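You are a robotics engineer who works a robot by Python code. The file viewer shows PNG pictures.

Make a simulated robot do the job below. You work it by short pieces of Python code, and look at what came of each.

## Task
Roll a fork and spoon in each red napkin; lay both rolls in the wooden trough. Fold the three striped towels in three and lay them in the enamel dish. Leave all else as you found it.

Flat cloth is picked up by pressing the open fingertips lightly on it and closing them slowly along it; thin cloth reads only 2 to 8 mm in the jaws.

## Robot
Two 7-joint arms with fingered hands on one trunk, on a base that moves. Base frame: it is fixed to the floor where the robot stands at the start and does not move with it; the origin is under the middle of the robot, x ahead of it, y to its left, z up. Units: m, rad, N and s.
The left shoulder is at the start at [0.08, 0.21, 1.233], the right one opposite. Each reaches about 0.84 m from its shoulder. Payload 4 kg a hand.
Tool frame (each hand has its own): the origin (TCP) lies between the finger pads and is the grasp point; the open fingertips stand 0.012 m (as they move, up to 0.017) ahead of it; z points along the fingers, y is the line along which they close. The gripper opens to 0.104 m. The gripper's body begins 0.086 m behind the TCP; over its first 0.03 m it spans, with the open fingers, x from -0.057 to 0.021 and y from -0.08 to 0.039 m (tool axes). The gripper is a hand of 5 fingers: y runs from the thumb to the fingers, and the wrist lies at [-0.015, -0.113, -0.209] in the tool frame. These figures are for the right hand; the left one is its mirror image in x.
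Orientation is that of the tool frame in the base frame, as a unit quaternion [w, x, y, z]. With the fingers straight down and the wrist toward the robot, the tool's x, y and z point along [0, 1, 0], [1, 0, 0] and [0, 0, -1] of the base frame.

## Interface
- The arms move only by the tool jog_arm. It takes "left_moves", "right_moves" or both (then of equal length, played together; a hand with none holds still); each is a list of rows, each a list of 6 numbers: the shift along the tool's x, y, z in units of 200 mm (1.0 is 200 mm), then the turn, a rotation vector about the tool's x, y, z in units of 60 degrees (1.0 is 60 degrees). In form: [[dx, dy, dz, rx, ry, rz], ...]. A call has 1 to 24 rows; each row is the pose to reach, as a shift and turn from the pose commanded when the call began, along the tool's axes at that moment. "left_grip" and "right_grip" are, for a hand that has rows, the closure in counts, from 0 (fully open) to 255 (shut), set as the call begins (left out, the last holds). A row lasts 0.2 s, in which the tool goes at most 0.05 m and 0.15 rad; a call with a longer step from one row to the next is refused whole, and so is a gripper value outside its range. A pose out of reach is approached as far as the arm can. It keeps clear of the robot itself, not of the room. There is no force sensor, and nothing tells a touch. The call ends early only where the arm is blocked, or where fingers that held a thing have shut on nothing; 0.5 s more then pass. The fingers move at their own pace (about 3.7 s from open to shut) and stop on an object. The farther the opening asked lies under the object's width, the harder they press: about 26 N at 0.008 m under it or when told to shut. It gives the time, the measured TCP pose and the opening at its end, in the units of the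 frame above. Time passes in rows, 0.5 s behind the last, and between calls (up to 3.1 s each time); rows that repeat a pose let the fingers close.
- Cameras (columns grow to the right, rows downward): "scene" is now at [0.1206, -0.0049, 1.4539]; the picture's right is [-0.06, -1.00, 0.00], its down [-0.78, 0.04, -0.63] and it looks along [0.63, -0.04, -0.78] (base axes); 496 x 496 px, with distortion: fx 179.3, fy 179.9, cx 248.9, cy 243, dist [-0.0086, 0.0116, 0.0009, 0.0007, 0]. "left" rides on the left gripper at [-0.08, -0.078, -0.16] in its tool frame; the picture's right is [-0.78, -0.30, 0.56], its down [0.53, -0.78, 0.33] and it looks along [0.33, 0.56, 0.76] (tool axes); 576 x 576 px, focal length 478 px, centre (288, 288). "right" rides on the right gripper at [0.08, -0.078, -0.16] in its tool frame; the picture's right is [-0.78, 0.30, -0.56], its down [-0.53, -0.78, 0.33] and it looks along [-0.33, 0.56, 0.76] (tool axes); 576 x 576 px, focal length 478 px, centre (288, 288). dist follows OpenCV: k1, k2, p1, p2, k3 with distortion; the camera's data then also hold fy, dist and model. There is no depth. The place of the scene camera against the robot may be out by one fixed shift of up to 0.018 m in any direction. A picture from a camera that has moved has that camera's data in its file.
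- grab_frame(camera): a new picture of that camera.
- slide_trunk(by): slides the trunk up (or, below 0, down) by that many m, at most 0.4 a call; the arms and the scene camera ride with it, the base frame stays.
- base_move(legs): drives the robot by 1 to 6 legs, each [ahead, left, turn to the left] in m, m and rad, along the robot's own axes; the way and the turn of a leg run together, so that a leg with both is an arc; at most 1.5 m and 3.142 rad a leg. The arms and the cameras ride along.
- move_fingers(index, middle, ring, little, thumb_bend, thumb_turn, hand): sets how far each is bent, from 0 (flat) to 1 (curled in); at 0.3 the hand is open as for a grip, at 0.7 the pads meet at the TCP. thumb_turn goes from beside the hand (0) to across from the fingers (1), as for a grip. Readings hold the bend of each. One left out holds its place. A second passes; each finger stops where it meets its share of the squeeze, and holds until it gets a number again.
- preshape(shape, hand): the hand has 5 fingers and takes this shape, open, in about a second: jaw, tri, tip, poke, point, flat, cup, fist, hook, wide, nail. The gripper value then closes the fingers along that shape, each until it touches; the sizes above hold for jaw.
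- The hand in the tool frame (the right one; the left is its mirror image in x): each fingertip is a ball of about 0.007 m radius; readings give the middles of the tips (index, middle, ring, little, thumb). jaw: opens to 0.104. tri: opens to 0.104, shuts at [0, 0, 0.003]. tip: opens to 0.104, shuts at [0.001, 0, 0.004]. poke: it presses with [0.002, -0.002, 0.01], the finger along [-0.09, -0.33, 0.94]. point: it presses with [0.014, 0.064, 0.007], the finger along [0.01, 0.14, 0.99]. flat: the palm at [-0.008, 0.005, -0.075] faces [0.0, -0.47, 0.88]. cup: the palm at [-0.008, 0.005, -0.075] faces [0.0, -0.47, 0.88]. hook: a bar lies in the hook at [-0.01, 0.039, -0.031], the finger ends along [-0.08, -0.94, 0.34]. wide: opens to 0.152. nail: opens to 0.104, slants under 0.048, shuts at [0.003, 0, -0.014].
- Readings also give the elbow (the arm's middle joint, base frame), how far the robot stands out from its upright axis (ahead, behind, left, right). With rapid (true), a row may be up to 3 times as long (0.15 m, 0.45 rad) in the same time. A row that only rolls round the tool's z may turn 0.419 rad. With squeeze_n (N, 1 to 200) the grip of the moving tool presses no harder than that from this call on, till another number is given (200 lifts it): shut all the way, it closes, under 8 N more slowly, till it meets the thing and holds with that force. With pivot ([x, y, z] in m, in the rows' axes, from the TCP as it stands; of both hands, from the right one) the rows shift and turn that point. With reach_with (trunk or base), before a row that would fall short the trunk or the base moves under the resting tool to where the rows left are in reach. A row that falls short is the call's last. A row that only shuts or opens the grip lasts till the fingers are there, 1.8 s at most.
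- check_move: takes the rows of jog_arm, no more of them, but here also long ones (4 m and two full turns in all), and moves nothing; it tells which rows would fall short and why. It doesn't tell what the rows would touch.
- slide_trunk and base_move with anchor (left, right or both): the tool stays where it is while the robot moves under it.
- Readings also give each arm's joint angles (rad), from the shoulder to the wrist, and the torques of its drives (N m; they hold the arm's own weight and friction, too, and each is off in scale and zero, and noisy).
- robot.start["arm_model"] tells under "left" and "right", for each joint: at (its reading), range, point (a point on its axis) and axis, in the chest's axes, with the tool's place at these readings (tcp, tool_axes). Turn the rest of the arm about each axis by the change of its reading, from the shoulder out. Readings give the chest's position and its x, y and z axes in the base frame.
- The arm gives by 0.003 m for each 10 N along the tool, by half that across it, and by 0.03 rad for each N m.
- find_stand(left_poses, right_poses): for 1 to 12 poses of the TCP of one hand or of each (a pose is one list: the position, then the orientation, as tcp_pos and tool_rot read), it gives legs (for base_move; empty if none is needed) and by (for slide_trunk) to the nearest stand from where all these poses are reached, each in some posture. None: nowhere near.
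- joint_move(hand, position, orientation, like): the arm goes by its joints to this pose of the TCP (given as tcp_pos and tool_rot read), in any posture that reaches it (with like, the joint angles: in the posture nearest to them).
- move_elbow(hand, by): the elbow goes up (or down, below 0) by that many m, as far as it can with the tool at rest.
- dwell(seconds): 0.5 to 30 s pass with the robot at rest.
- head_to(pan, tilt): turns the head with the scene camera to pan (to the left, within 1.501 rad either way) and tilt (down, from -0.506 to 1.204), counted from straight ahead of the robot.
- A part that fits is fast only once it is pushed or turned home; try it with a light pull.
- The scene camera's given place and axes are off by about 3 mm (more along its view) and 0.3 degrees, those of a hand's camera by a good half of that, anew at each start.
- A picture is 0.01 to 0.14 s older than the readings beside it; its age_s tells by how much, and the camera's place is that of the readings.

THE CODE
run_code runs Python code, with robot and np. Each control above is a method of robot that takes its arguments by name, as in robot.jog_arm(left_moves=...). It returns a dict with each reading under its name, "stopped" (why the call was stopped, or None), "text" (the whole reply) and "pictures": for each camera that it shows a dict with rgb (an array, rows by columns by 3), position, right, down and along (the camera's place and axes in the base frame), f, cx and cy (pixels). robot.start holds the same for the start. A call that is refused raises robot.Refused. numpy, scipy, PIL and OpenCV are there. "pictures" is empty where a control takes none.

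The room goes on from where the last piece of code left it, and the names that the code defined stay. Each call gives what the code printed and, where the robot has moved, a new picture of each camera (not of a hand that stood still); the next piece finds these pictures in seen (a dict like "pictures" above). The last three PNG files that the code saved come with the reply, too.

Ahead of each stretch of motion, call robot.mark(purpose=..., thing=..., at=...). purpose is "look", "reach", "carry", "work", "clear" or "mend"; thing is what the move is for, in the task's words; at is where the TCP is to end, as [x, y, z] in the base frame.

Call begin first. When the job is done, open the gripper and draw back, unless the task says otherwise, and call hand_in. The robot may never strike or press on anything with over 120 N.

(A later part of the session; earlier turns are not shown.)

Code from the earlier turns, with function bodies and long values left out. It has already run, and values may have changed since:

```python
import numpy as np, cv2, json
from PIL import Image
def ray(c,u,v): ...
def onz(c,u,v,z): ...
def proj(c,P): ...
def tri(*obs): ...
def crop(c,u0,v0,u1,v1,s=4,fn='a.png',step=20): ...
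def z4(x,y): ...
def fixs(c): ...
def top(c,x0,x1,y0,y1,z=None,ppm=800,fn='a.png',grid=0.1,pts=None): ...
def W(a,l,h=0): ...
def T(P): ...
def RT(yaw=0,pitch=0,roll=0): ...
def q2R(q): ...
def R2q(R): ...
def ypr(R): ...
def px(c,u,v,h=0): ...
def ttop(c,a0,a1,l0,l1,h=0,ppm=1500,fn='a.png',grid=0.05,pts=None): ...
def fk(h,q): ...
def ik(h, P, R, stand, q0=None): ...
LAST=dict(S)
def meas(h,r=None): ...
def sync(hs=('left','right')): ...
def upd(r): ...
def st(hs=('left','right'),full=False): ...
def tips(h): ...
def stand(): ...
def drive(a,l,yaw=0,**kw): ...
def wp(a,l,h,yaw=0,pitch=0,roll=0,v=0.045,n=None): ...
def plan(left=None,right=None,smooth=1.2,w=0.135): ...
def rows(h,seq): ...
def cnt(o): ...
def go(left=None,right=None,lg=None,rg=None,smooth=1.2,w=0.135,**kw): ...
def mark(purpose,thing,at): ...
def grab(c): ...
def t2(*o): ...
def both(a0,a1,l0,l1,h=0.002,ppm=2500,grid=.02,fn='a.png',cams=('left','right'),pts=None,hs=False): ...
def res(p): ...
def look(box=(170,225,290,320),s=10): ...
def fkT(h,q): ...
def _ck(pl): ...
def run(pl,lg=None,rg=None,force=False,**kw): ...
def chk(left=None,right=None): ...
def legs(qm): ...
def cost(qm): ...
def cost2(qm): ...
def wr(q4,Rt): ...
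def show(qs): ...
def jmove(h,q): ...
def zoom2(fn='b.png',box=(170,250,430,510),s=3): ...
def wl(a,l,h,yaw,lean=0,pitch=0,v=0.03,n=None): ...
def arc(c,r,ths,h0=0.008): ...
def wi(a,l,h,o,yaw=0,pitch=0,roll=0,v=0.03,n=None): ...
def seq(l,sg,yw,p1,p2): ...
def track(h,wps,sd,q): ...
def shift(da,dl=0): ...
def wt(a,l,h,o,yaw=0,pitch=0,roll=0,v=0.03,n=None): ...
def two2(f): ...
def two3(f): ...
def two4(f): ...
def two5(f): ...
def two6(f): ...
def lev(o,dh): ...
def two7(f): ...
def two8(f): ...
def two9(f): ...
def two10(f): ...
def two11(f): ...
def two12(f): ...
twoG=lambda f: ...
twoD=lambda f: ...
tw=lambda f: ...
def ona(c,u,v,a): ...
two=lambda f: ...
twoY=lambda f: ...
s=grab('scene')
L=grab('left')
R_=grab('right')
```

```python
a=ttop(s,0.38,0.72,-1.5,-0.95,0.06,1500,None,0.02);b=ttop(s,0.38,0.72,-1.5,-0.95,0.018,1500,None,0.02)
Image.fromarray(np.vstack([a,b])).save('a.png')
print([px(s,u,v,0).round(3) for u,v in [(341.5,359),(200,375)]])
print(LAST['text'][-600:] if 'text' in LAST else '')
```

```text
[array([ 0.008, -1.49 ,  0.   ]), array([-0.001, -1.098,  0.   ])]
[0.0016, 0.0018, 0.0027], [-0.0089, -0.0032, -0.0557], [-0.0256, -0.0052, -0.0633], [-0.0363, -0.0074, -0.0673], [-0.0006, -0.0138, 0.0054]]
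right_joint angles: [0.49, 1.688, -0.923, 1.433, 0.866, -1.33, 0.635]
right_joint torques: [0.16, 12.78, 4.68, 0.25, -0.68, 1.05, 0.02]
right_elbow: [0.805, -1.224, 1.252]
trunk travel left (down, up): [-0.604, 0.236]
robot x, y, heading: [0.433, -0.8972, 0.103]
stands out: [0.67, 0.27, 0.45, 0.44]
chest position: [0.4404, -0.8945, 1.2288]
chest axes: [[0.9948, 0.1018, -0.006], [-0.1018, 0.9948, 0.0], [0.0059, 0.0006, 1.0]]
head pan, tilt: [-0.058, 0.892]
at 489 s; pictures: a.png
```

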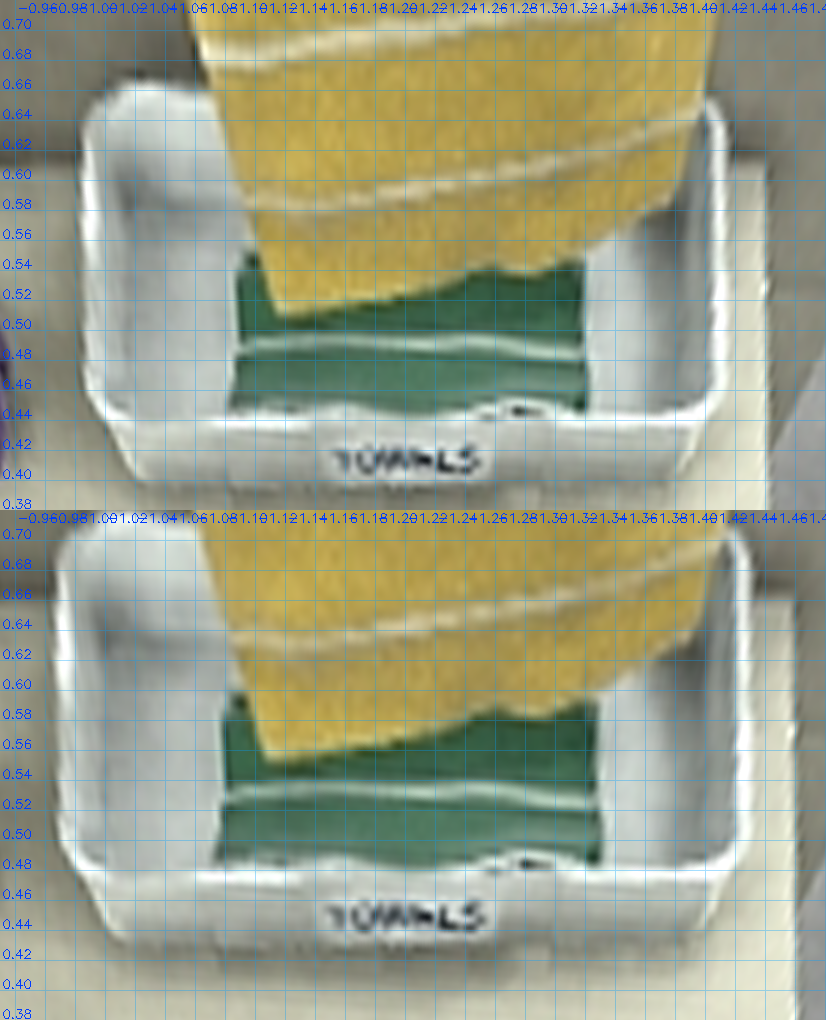

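```python
lL,lR=-1.1175,-1.3275
def drp(pts,da=0.012,dh=0.018,y=10):
    return [wp(a+da*k,lL,h+dh*k2,-y,p,v=v) for a,h,p,v,k,k2 in pts],[wp(a,lR,h,y,p,v=v) for a,h,p,v,k,k2 in pts]
mark('work','yellow striped towel',(0.502,lL,0.288))
go(*drp([(0.555,0.425,-28,0.025,1,1),(0.590,0.388,-28,0.015,1,1),(0.590,0.358,-28,0.012,1,1),(0.567,0.346,-25,0.015,1,1),(0.490,0.270,-12,0.02,0.7,1)]))
st(('left','right'),False)
s=grab('scene');L=grab('left');R_=grab('right')
crop(s,170,120,310,260,6,'b.png',10)
```

```text
left at [ 0.4969 -1.1176  0.2888] [ -9.8 -12.2  -0.1] err mm [-1.5 -0.1  0.8] open 0.0003 elb [ 0.17 -0.85  0.36]
right at [ 0.488  -1.3272  0.2709] [ 10.2 -12.1   0.1] err mm [-2.   0.3  0.9] open 0.0 elb [ 0.16 -1.58  0.32]
t 493.9
at 495 s; pictures: scene, right, left, b.png
```

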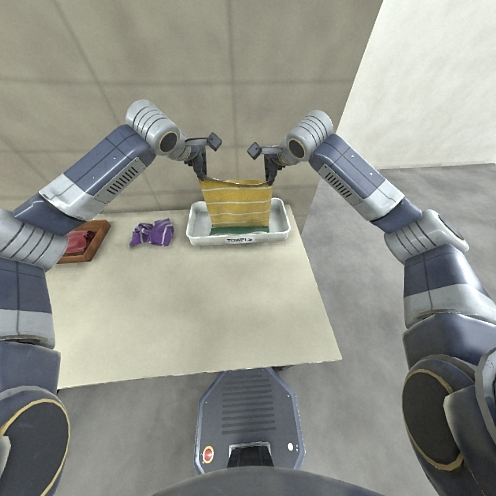

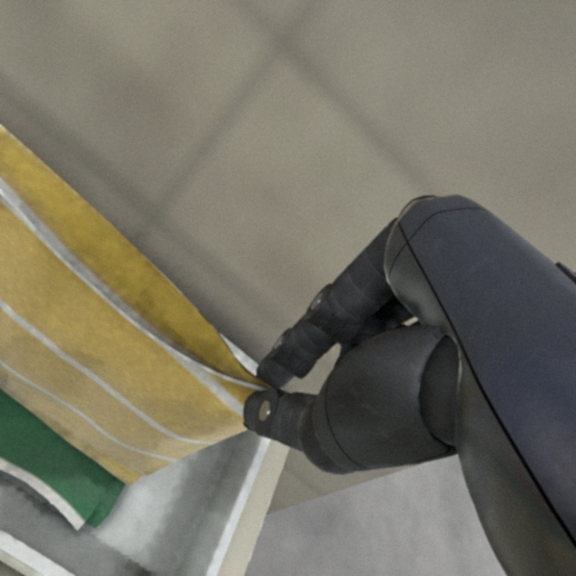

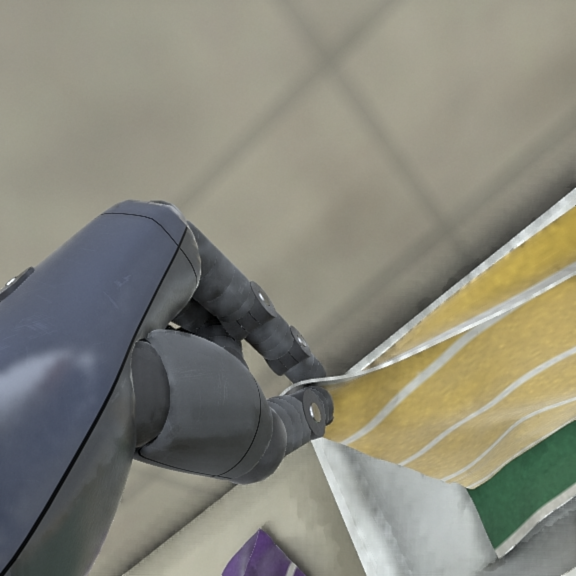

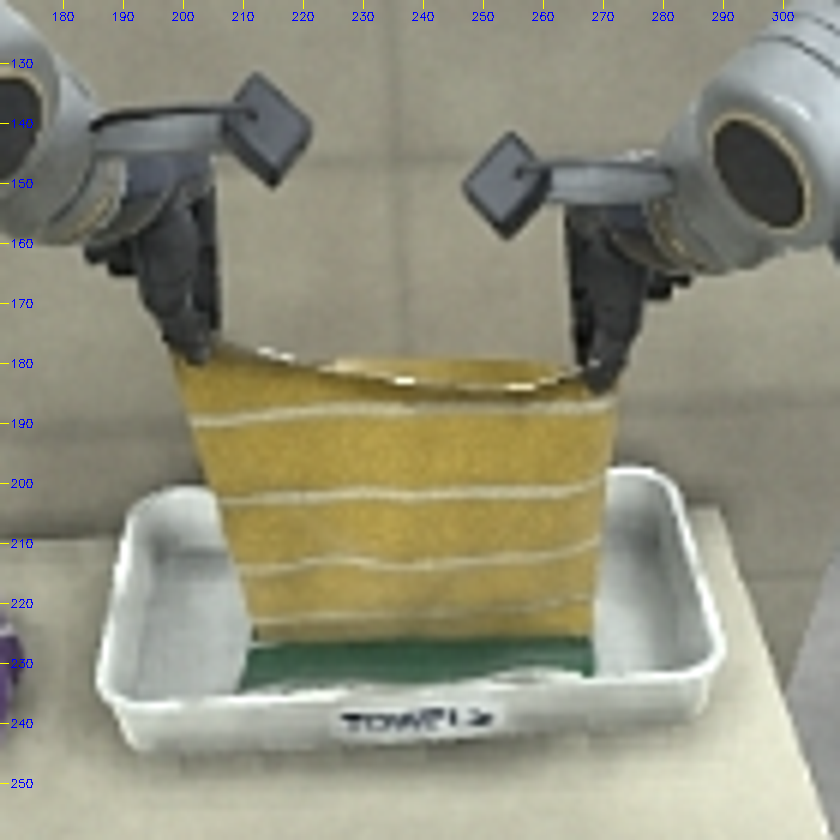

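```python
for nm,a,b in [('R2',(R_,212,443),(s,270.3,199.5)),('R3',(R_,175,461),(s,269,209.7)),('R4',(R_,141,477),(s,268,218.5)),('L2',(L,400,463),(s,205,202.8)),('L3',(L,441,480),(s,208.5,214.7)),('L4',(L,467,488),(s,211,223.3))]:
    print(nm,t2(a,b))
Image.fromarray(np.hstack([np.array(Image.fromarray(L['rgb'][376:576,336:576]).resize((840,700),Image.BICUBIC)),np.array(Image.fromarray(R_['rgb'][376:576,0:240]).resize((840,700),Image.BICUBIC))])).save('a.png')
```

```text
R2 (array([ 0.5027, -1.3459,  0.1757]), [0.001, 0.001])
R3 (array([ 0.5088, -1.3472,  0.1213]), [0.0015, 0.0015])
R4 (array([ 0.5093, -1.3462,  0.0726]), [0.0004, 0.0004])
L2 (array([ 0.5008, -1.1043,  0.175 ]), [0.0009, 0.0009])
L3 (array([ 0.5065, -1.1054,  0.1117]), [0.0006, 0.0006])
L4 (array([ 0.514 , -1.1063,  0.0564]), [0.0011, 0.0011])
at 495 s; pictures: a.png
```

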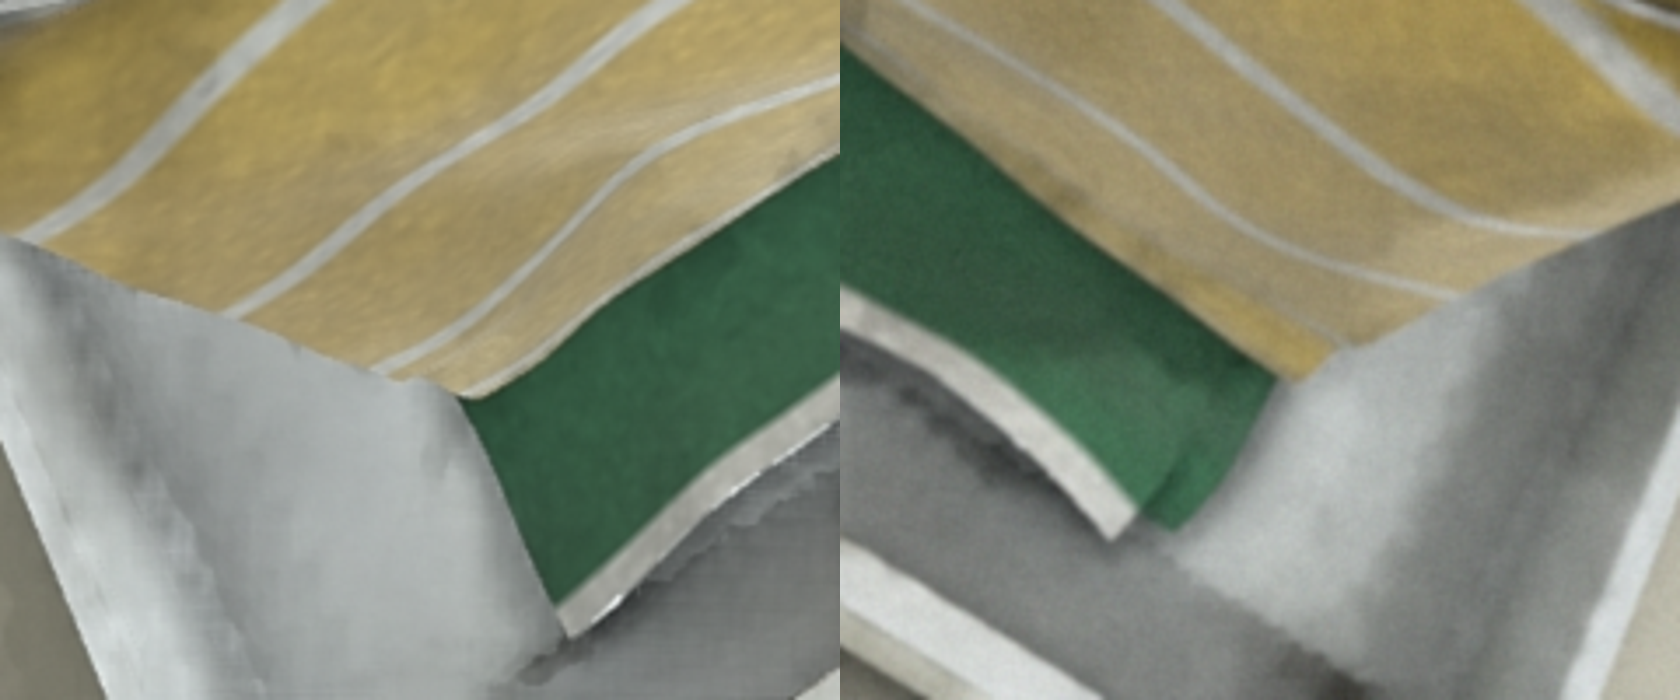

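```python
mark('work','yellow striped towel',(0.555,lL,0.105))
go(*drp([(0.494,0.255,-12,0.012,0.7,1),(0.604,0.148,-22,0.02,0.5,1),(0.590,0.132,-18,0.012,0.4,1),(0.556,0.094,-4,0.015,-0.2,0.8)]))
st(('left','right'),False)
s=grab('scene');L=grab('left');R_=grab('right')
crop(s,170,150,310,260,6,'b.png',10)
both(0.42,0.68,-1.42,-1.02,0.028,2000,.02,'c.png',hs=True)
```

```text
left at [ 0.552  -1.1175  0.1088] [-10.   -4.1   0.2] err mm [-1.6 -0.   0.4] open 0.0003 elb [ 0.18 -0.9   0.29]
right at [ 0.5552 -1.3268  0.0949] [10.  -4.1 -0.2] err mm [-0.8  0.7  0.9] open 0.0 elb [ 0.17 -1.52  0.27]
t 498.6
at 499 s; pictures: scene, right, left, b.png, c.png
```

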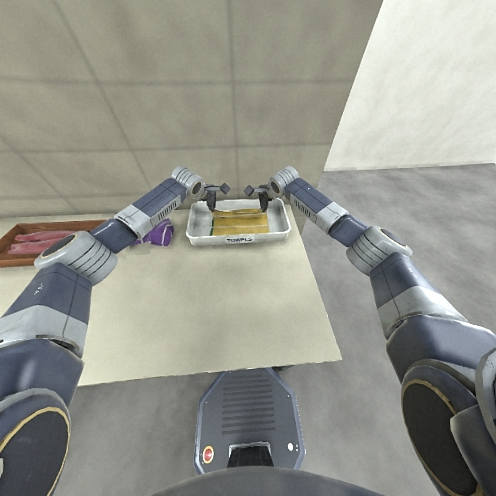

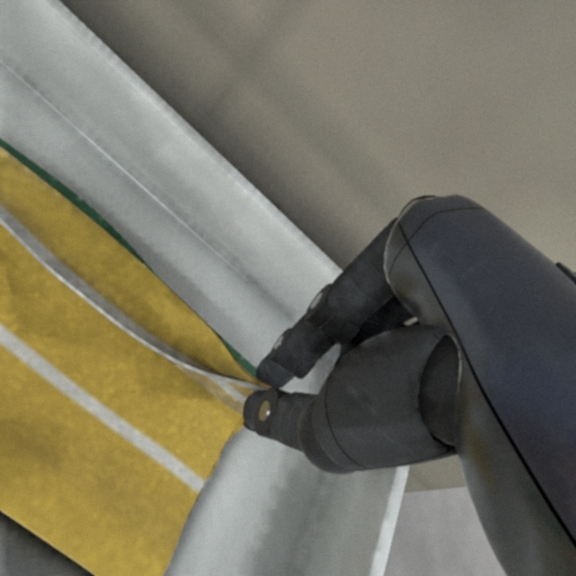

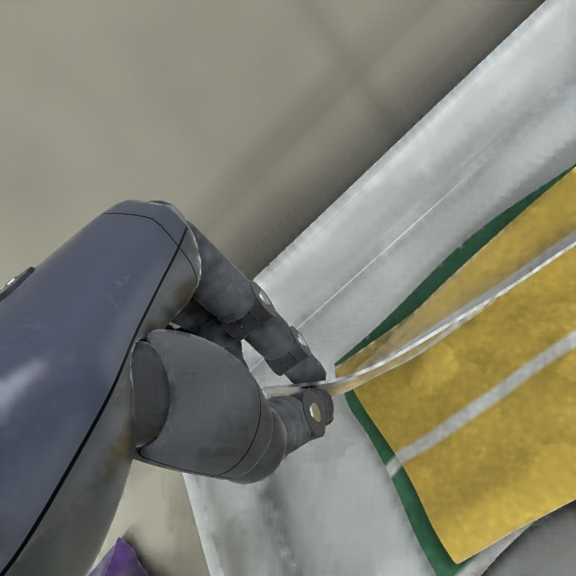

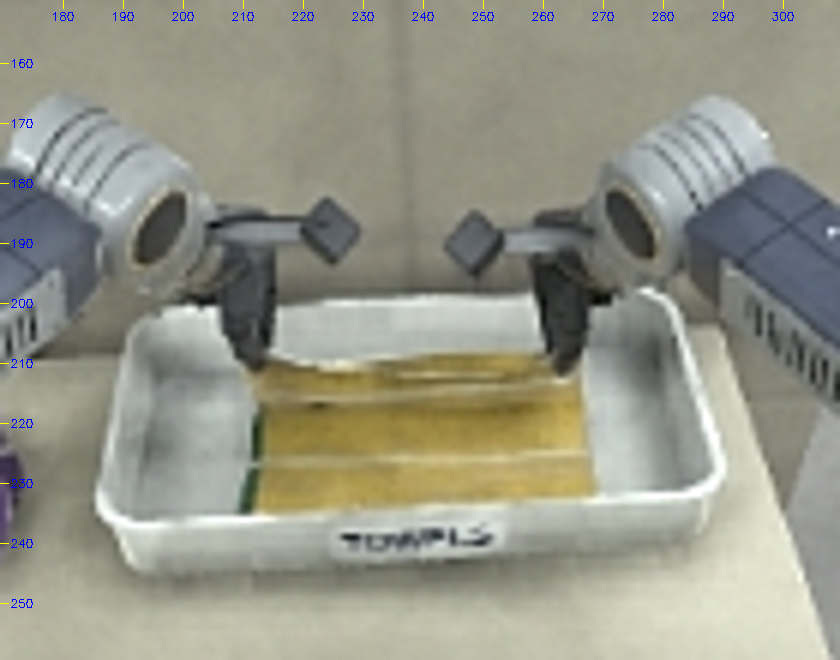

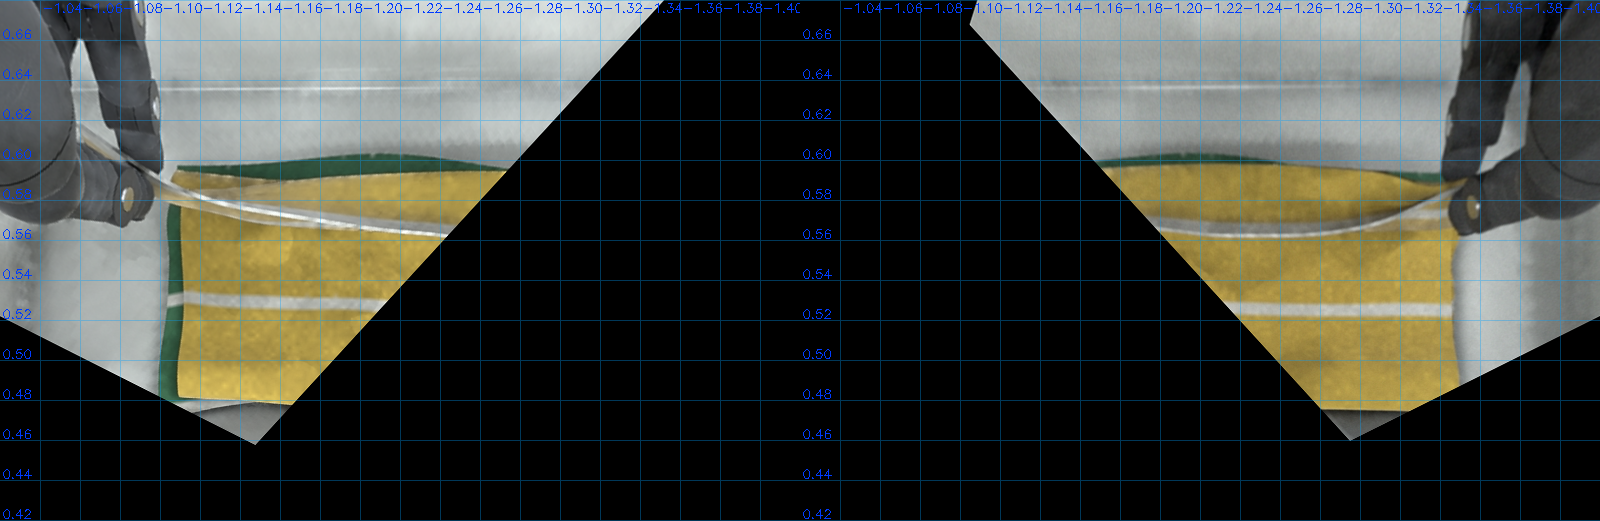

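```python
go([wp(0.523,lL,0.074,-10,-6,v=0.012),wp(0.503,lL,0.048,-10,-12,v=0.012)],[wp(0.532,lR,0.069,10,-6,v=0.012),wp(0.516,lR,0.047,10,-12,v=0.012)])
st(('left','right'),False)
L=grab('left');R_=grab('right')
Image.fromarray(np.hstack([L['rgb'],R_['rgb']])).save('a.png')
mark('clear','yellow striped towel',(0.50,lL,0.13))
go([wi(0.509,lL-0.001,0.044,0.03,-10,-2,n=4),wi(0.507,lL,0.075,0.034,-10,0,v=0.02),wp(0.50,lL+0.01,0.14,-10,-8,v=0.04)],[wi(0.522,lR+0.001,0.043,0.03,10,-2,n=4),wi(0.520,lR,0.075,0.034,10,0,v=0.02),wp(0.50,lR-0.01,0.14,10,-8,v=0.04)],lg=0.034,rg=0.034)
both(0.42,0.68,-1.42,-1.02,0.035,2000,.02,'c.png',hs=True)
s=grab('scene');crop(s,110,170,310,260,6,'b.png',10)
```

```text
left at [ 0.5019 -1.1171  0.0489] [-10.  -12.1   0.1] err mm [-1.1  0.4  0.9] open 0.0003 elb [ 0.14 -0.86  0.23]
right at [ 0.5148 -1.327   0.048 ] [  9.9 -11.8   0.1] err mm [-1.2  0.5  1. ] open 0.0 elb [ 0.13 -1.56  0.22]
t 501.0
at 503 s; pictures: scene, right, left, a.png, c.png, b.png
```

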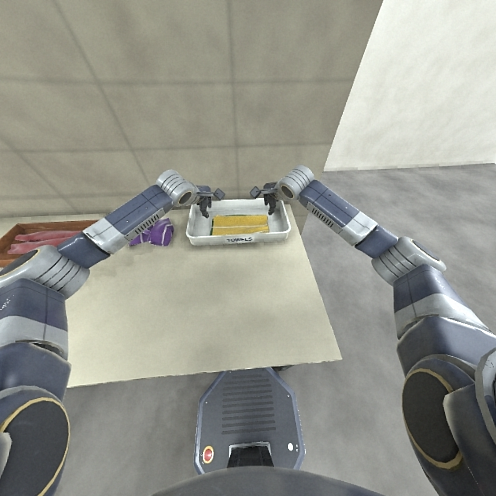

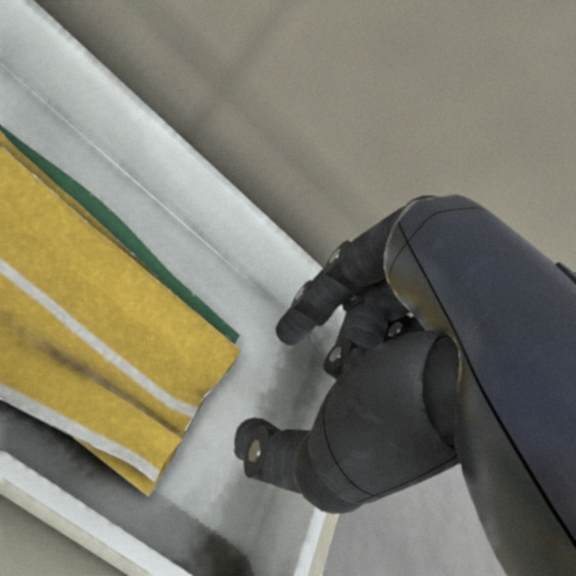

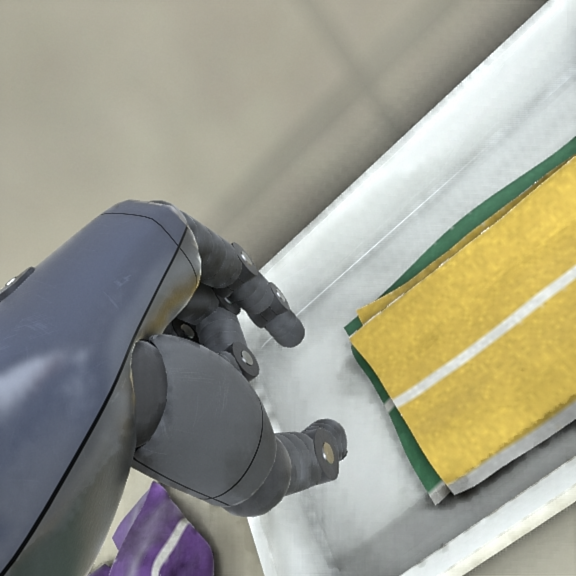

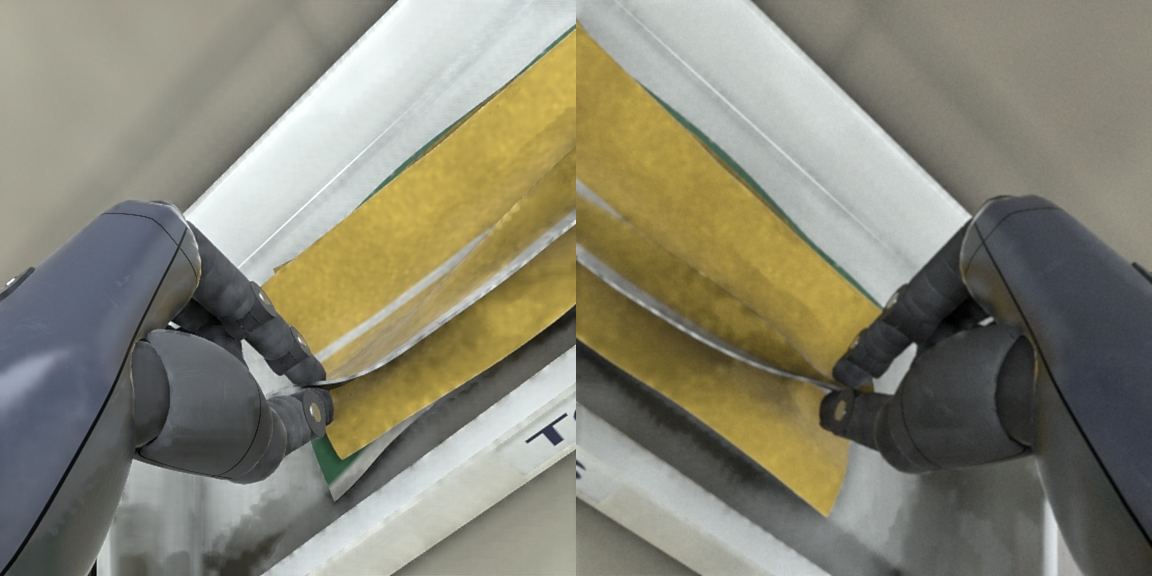

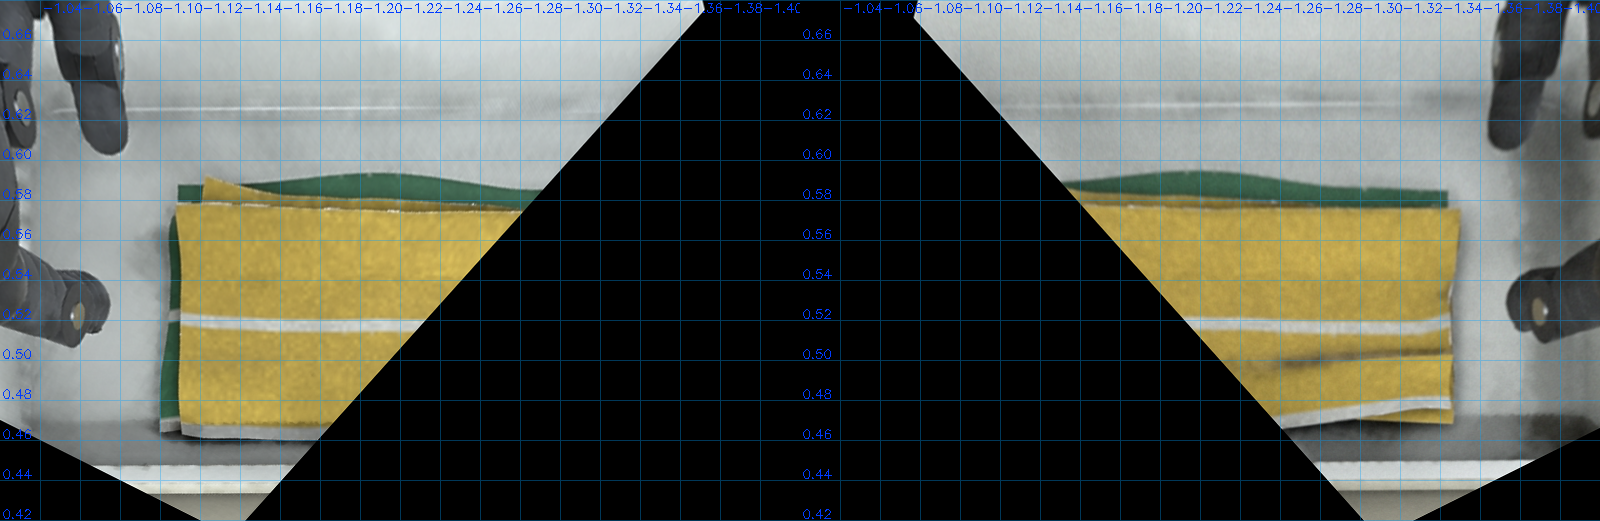

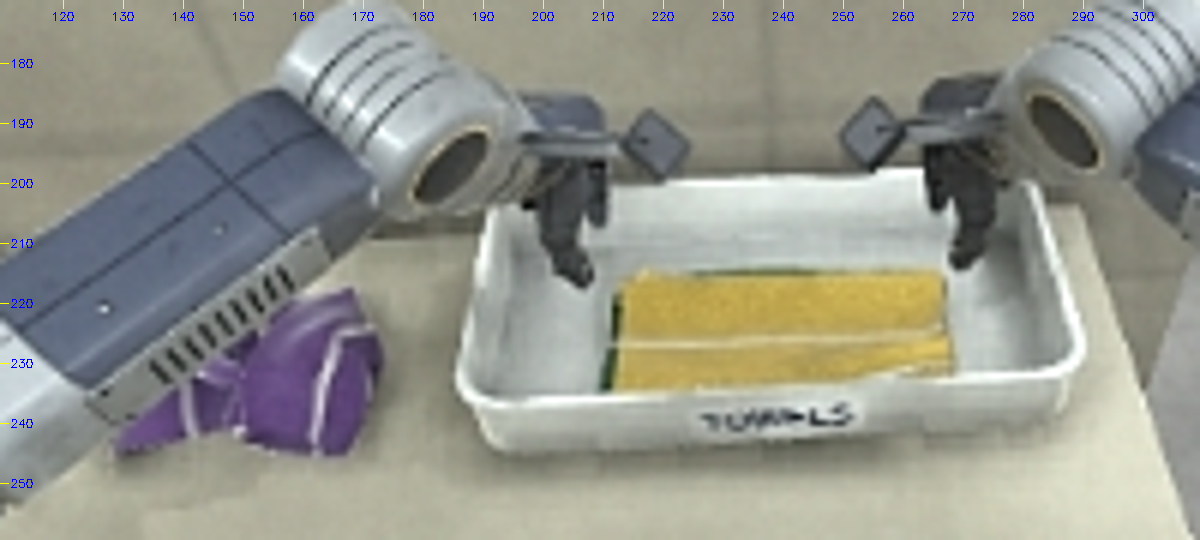

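```python
L=grab('left');R_=grab('right');s=grab('scene')
crop(R_,0,300,280,520,5,'a.png',20)
print(t2((R_,160,470),(s,268,230.3)),t2((R_,183,436),(s,267.5,226.5)),t2((R_,197,411),(s,267,224.5)),t2((R_,240,349),(s,267,215)))
print(t2((L,352,338),(s,213,216.3)),t2((L,398,403),(s,212.5,227)))
ttop(s,0.36,0.68,-1.02,-0.66,0.02,2500,'b.png',0.02)
```

```text
(array([ 0.4867, -1.3474,  0.0229]), [0.0006, 0.0006]) (array([ 0.5104, -1.3487,  0.022 ]), [0.0009, 0.0009]) (array([ 0.5345, -1.3511,  0.0102]), [0.0013, 0.0013]) (array([ 0.5929, -1.3566,  0.013 ]), [0.001, 0.001])
(array([ 0.5736, -1.1093,  0.039 ]), [0.0014, 0.0014]) (array([ 0.5303, -1.106 ,  0.0151]), [0.0016, 0.0016])
at 503 s; pictures: a.png, b.png
```

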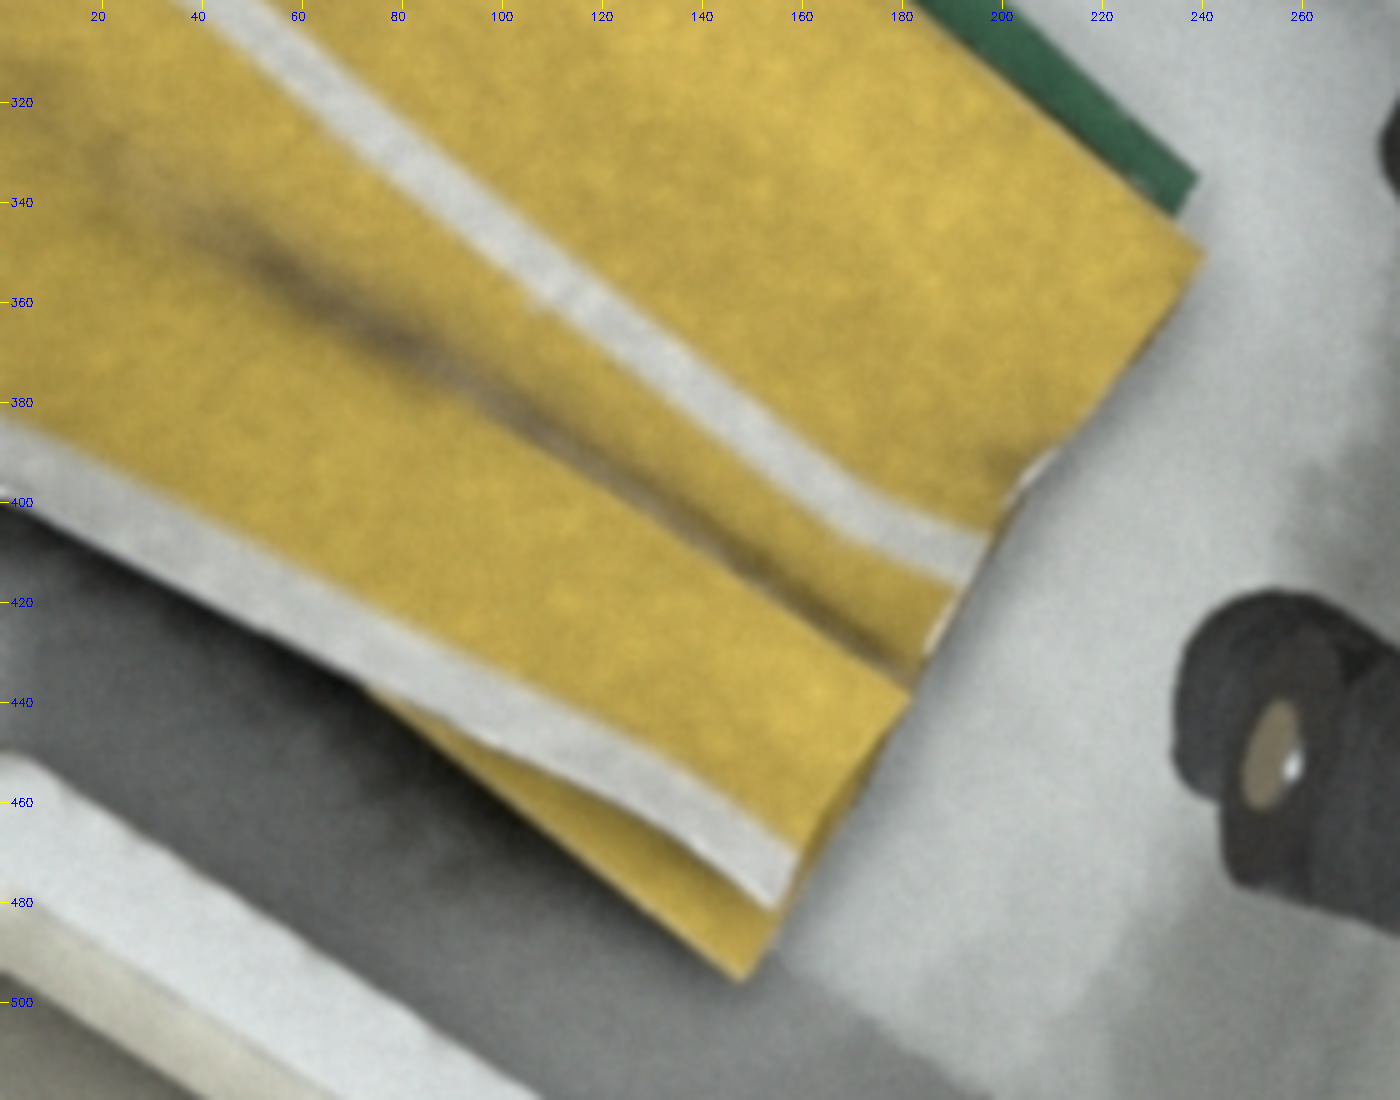

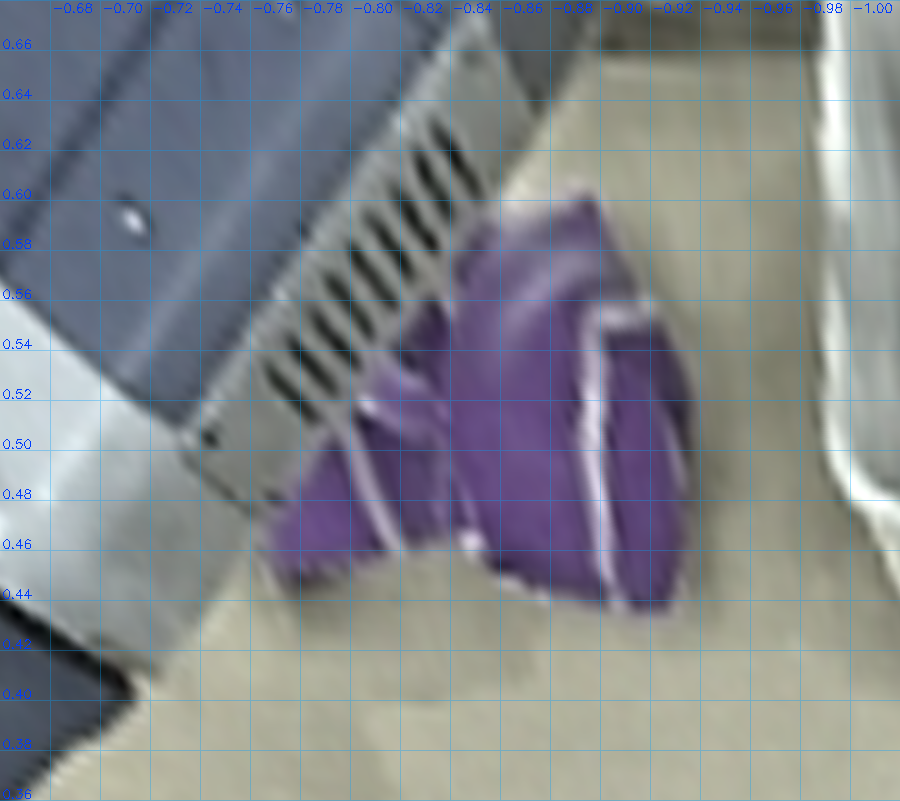

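```python
mark('reach','purple striped towel',(0.44,-0.765,0.14))
go([wp(0.46,-1.0,0.16,-8,-8),wp(0.44,-0.765,0.14,-5,-5)],[wp(0.45,-1.345,0.17,10,-8),wp(0.38,-1.35,0.18,10,-8)])
st(('left',),True)
L=grab('left');s=grab('scene')
crop(L,180,60,576,456,3,'a.png',20)
crop(s,110,190,200,260,10,'b.png',10)
```

```text
left at [ 0.439  -0.7648  0.1408] [-5.3 -5.   0.1] err mm [-1.   0.2  0.8] open 0.036 elb [ 0.01 -0.74  0.28]
   q [1.173, 1.265, -1.246, 1.189, 1.276, -1.012, -0.175] 
   tq [-0.21, 20.42, 7.68, 3.69, 0.07, 0.78, 0.1] 
   bend [0.56, 0.93, 0.95, 0.96, 0.56, 1.0] 
   tips [[0.4627, -0.7669, 0.1387], [0.4319, -0.7548, 0.1871], [0.4297, -0.7383, 0.1949], [0.4278, -0.7258, 0.2019], [0.4148, -0.7625, 0.1354]]
t 506.2
at 506 s; pictures: scene, right, left, a.png, b.png
```

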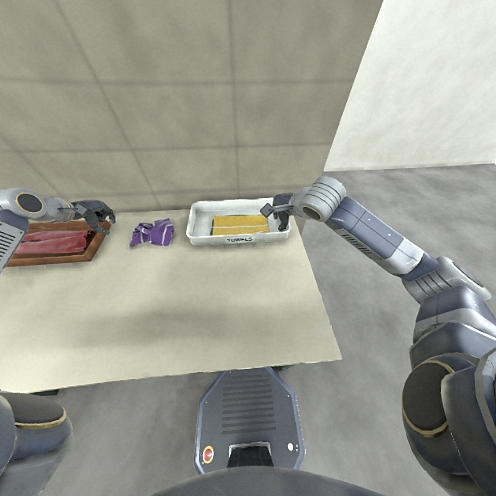

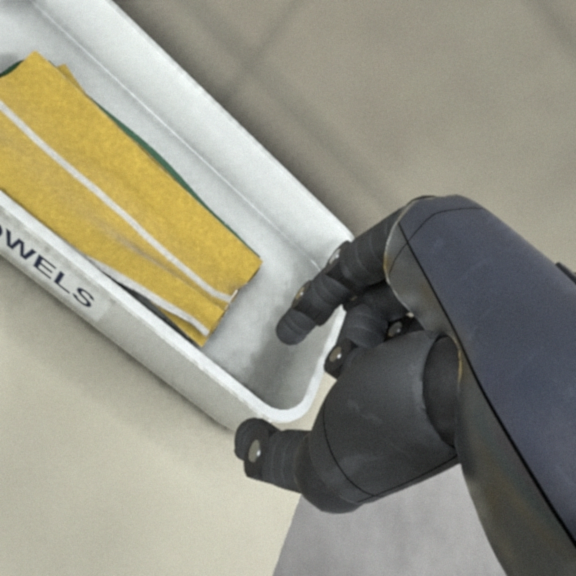

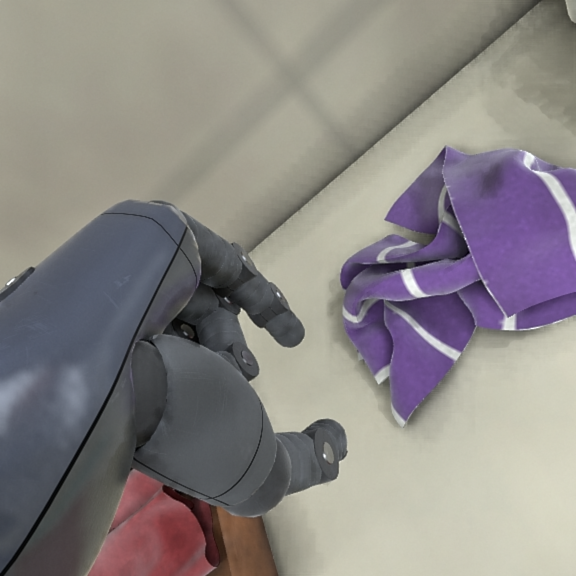

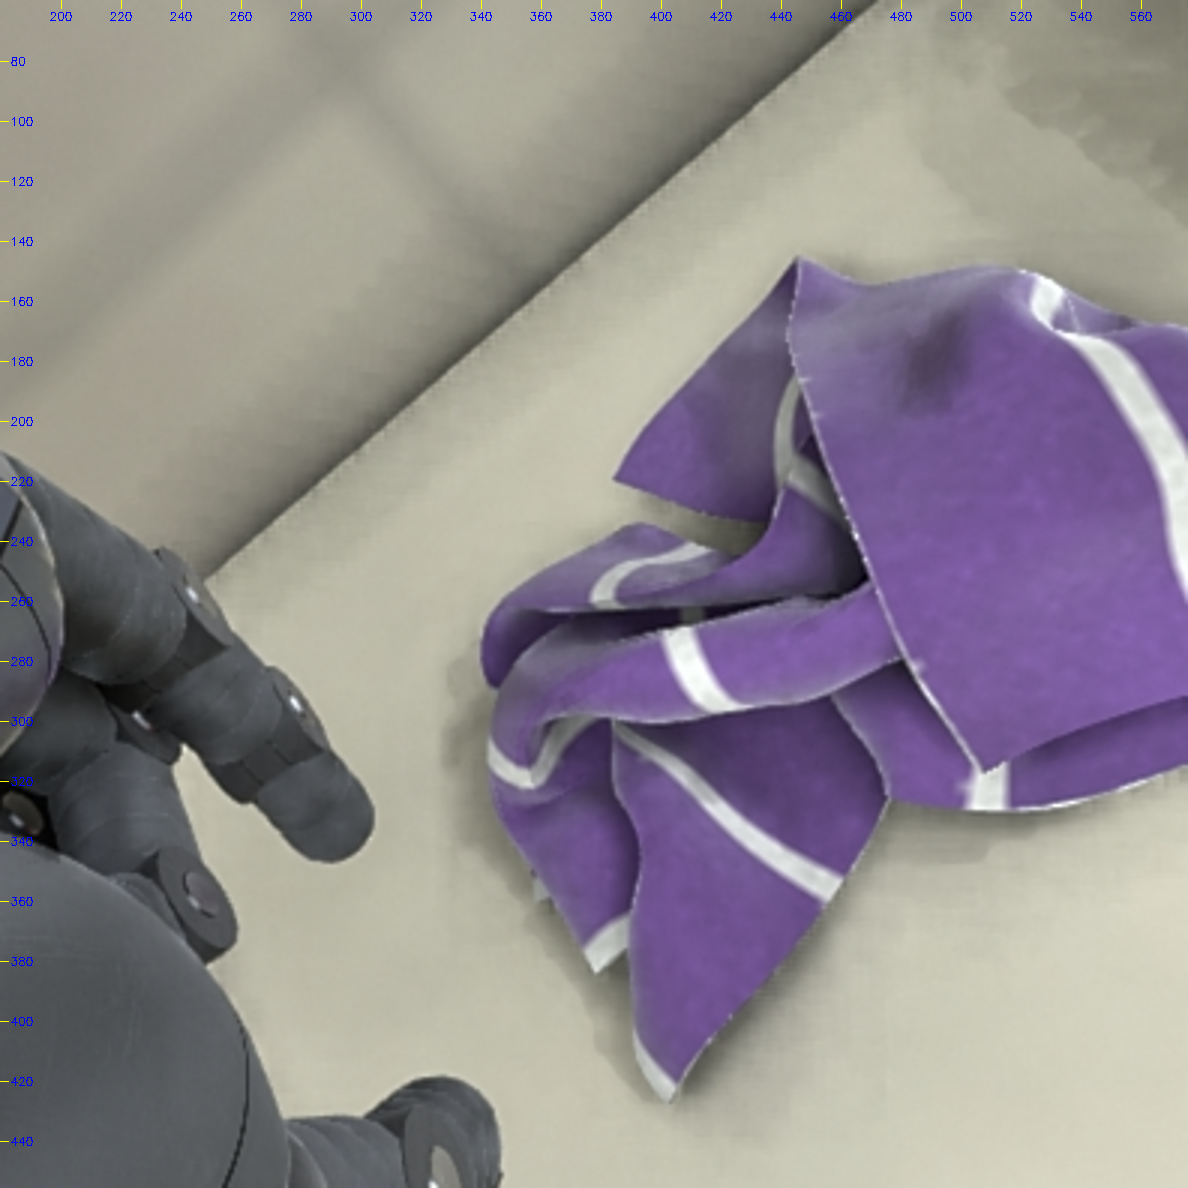

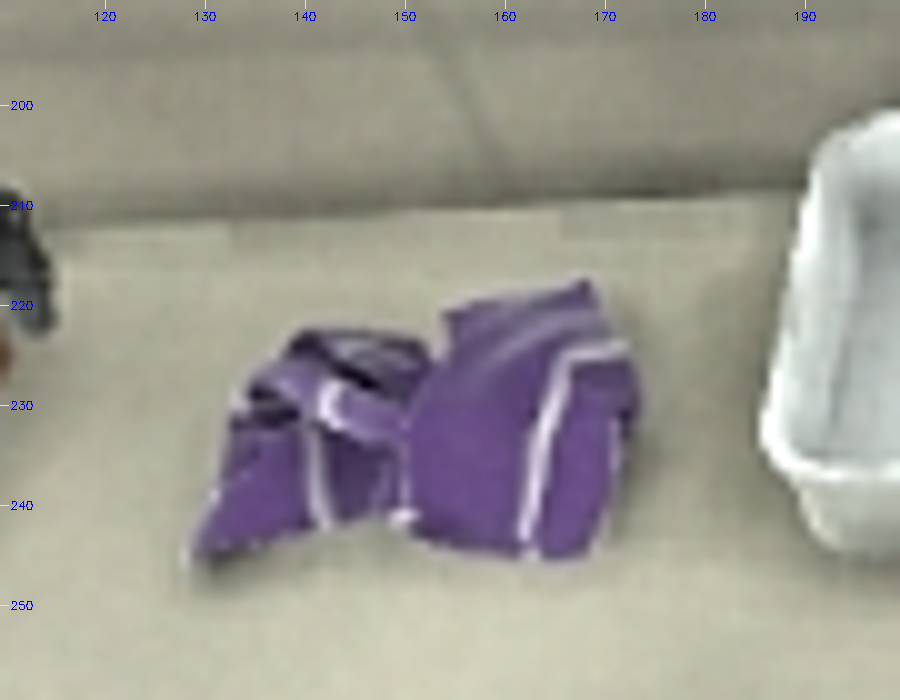

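```python
for nm,a,b in [('C1',(507,317),(150.8,241.0)),('F',(445.5,145.5),(168,217.2)),('C2',(384,219),(153.3,220.6)),('D1',(402.5,427),(128,245)),('s1',(458,357),(141.8,242)),('st',(510,329),(149.2,241.6)),('ridge',(406,268),(142.8,227.8)),('sb',(533,170),(166.3,224.6))]:
    print(nm,t2((L,*a),(s,*b)))
a=ttop(L,0.40,0.66,-1.0,-0.72,0.025,3000,None,0.02);b=ttop(s,0.40,0.66,-1.0,-0.72,0.025,3000,None,0.02)
Image.fromarray(np.hstack([a,b])).save('a.png')
print(T(L['position']),T(s['position']))
```

```text
C1 (array([ 0.4732, -0.8457,  0.0088]), [0.0004, 0.0004])
F (array([ 0.6105, -0.8907,  0.014 ]), [0.0003, 0.0003])
C2 (array([ 0.5993, -0.8225,  0.0063]), [0.0012, 0.0012])
D1 (array([ 0.4511, -0.7599,  0.0146]), [0.003, 0.003])
s1 (array([ 0.4699, -0.8089,  0.0087]), [0.001, 0.001])
st (array([ 0.4646, -0.8431,  0.0141]), [0.0015, 0.0015])
ridge (array([ 0.5177, -0.817 ,  0.0465]), [0.0008, 0.0008])
sb (array([ 0.528 , -0.9096,  0.042 ]), [0.0039, 0.0039])
[ 0.3405 -0.8365  0.2941] [-0.0355 -1.226   0.5944]
at 506 s; pictures: a.png
```

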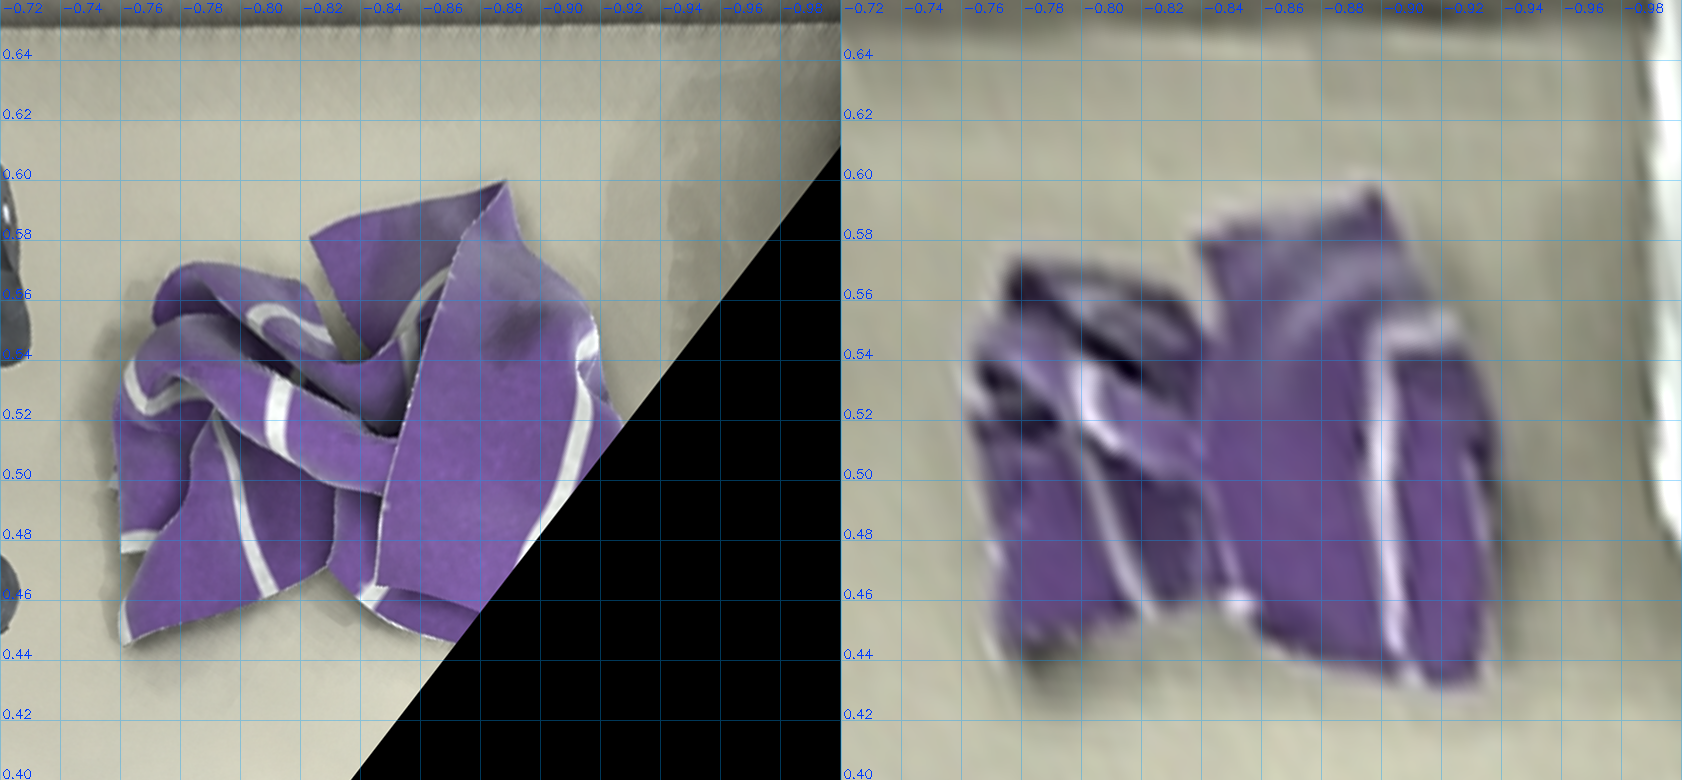

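```python
print([j['range'] for j in robot.start['arm_model']['right']['joints']] if 'joints' in robot.start['arm_model']['right'] else robot.start['arm_model']['right'].keys())
st(('right',),True)
Lpur=L;spur=s
crop(L,340,330,480,450,8,'a.png',10)
```

```text
dict_keys(['at', 'range', 'point', 'axis', 'slides', 'tcp', 'tool_axes'])
right at [ 0.3786 -1.35    0.1806] [10.1 -7.9 -0.3] err mm [-1.4  0.   0.6] open 0.0335 elb [ 0.1  -1.63  0.26]
   q [0.737, 1.169, -1.262, 1.841, 0.698, -1.375, 0.735] 
   tq [-0.01, 10.07, 4.69, 2.11, -0.62, 0.78, -0.02] 
   bend [0.56, 0.93, 0.95, 0.96, 0.57, 1.0] 
   tips [[0.4024, -1.3462, 0.1801], [0.3699, -1.3604, 0.2277], [0.3692, -1.3769, 0.2341], [0.3694, -1.3876, 0.2404], [0.3535, -1.3546, 0.1745]]
t 506.2
at 506 s; pictures: a.png
```

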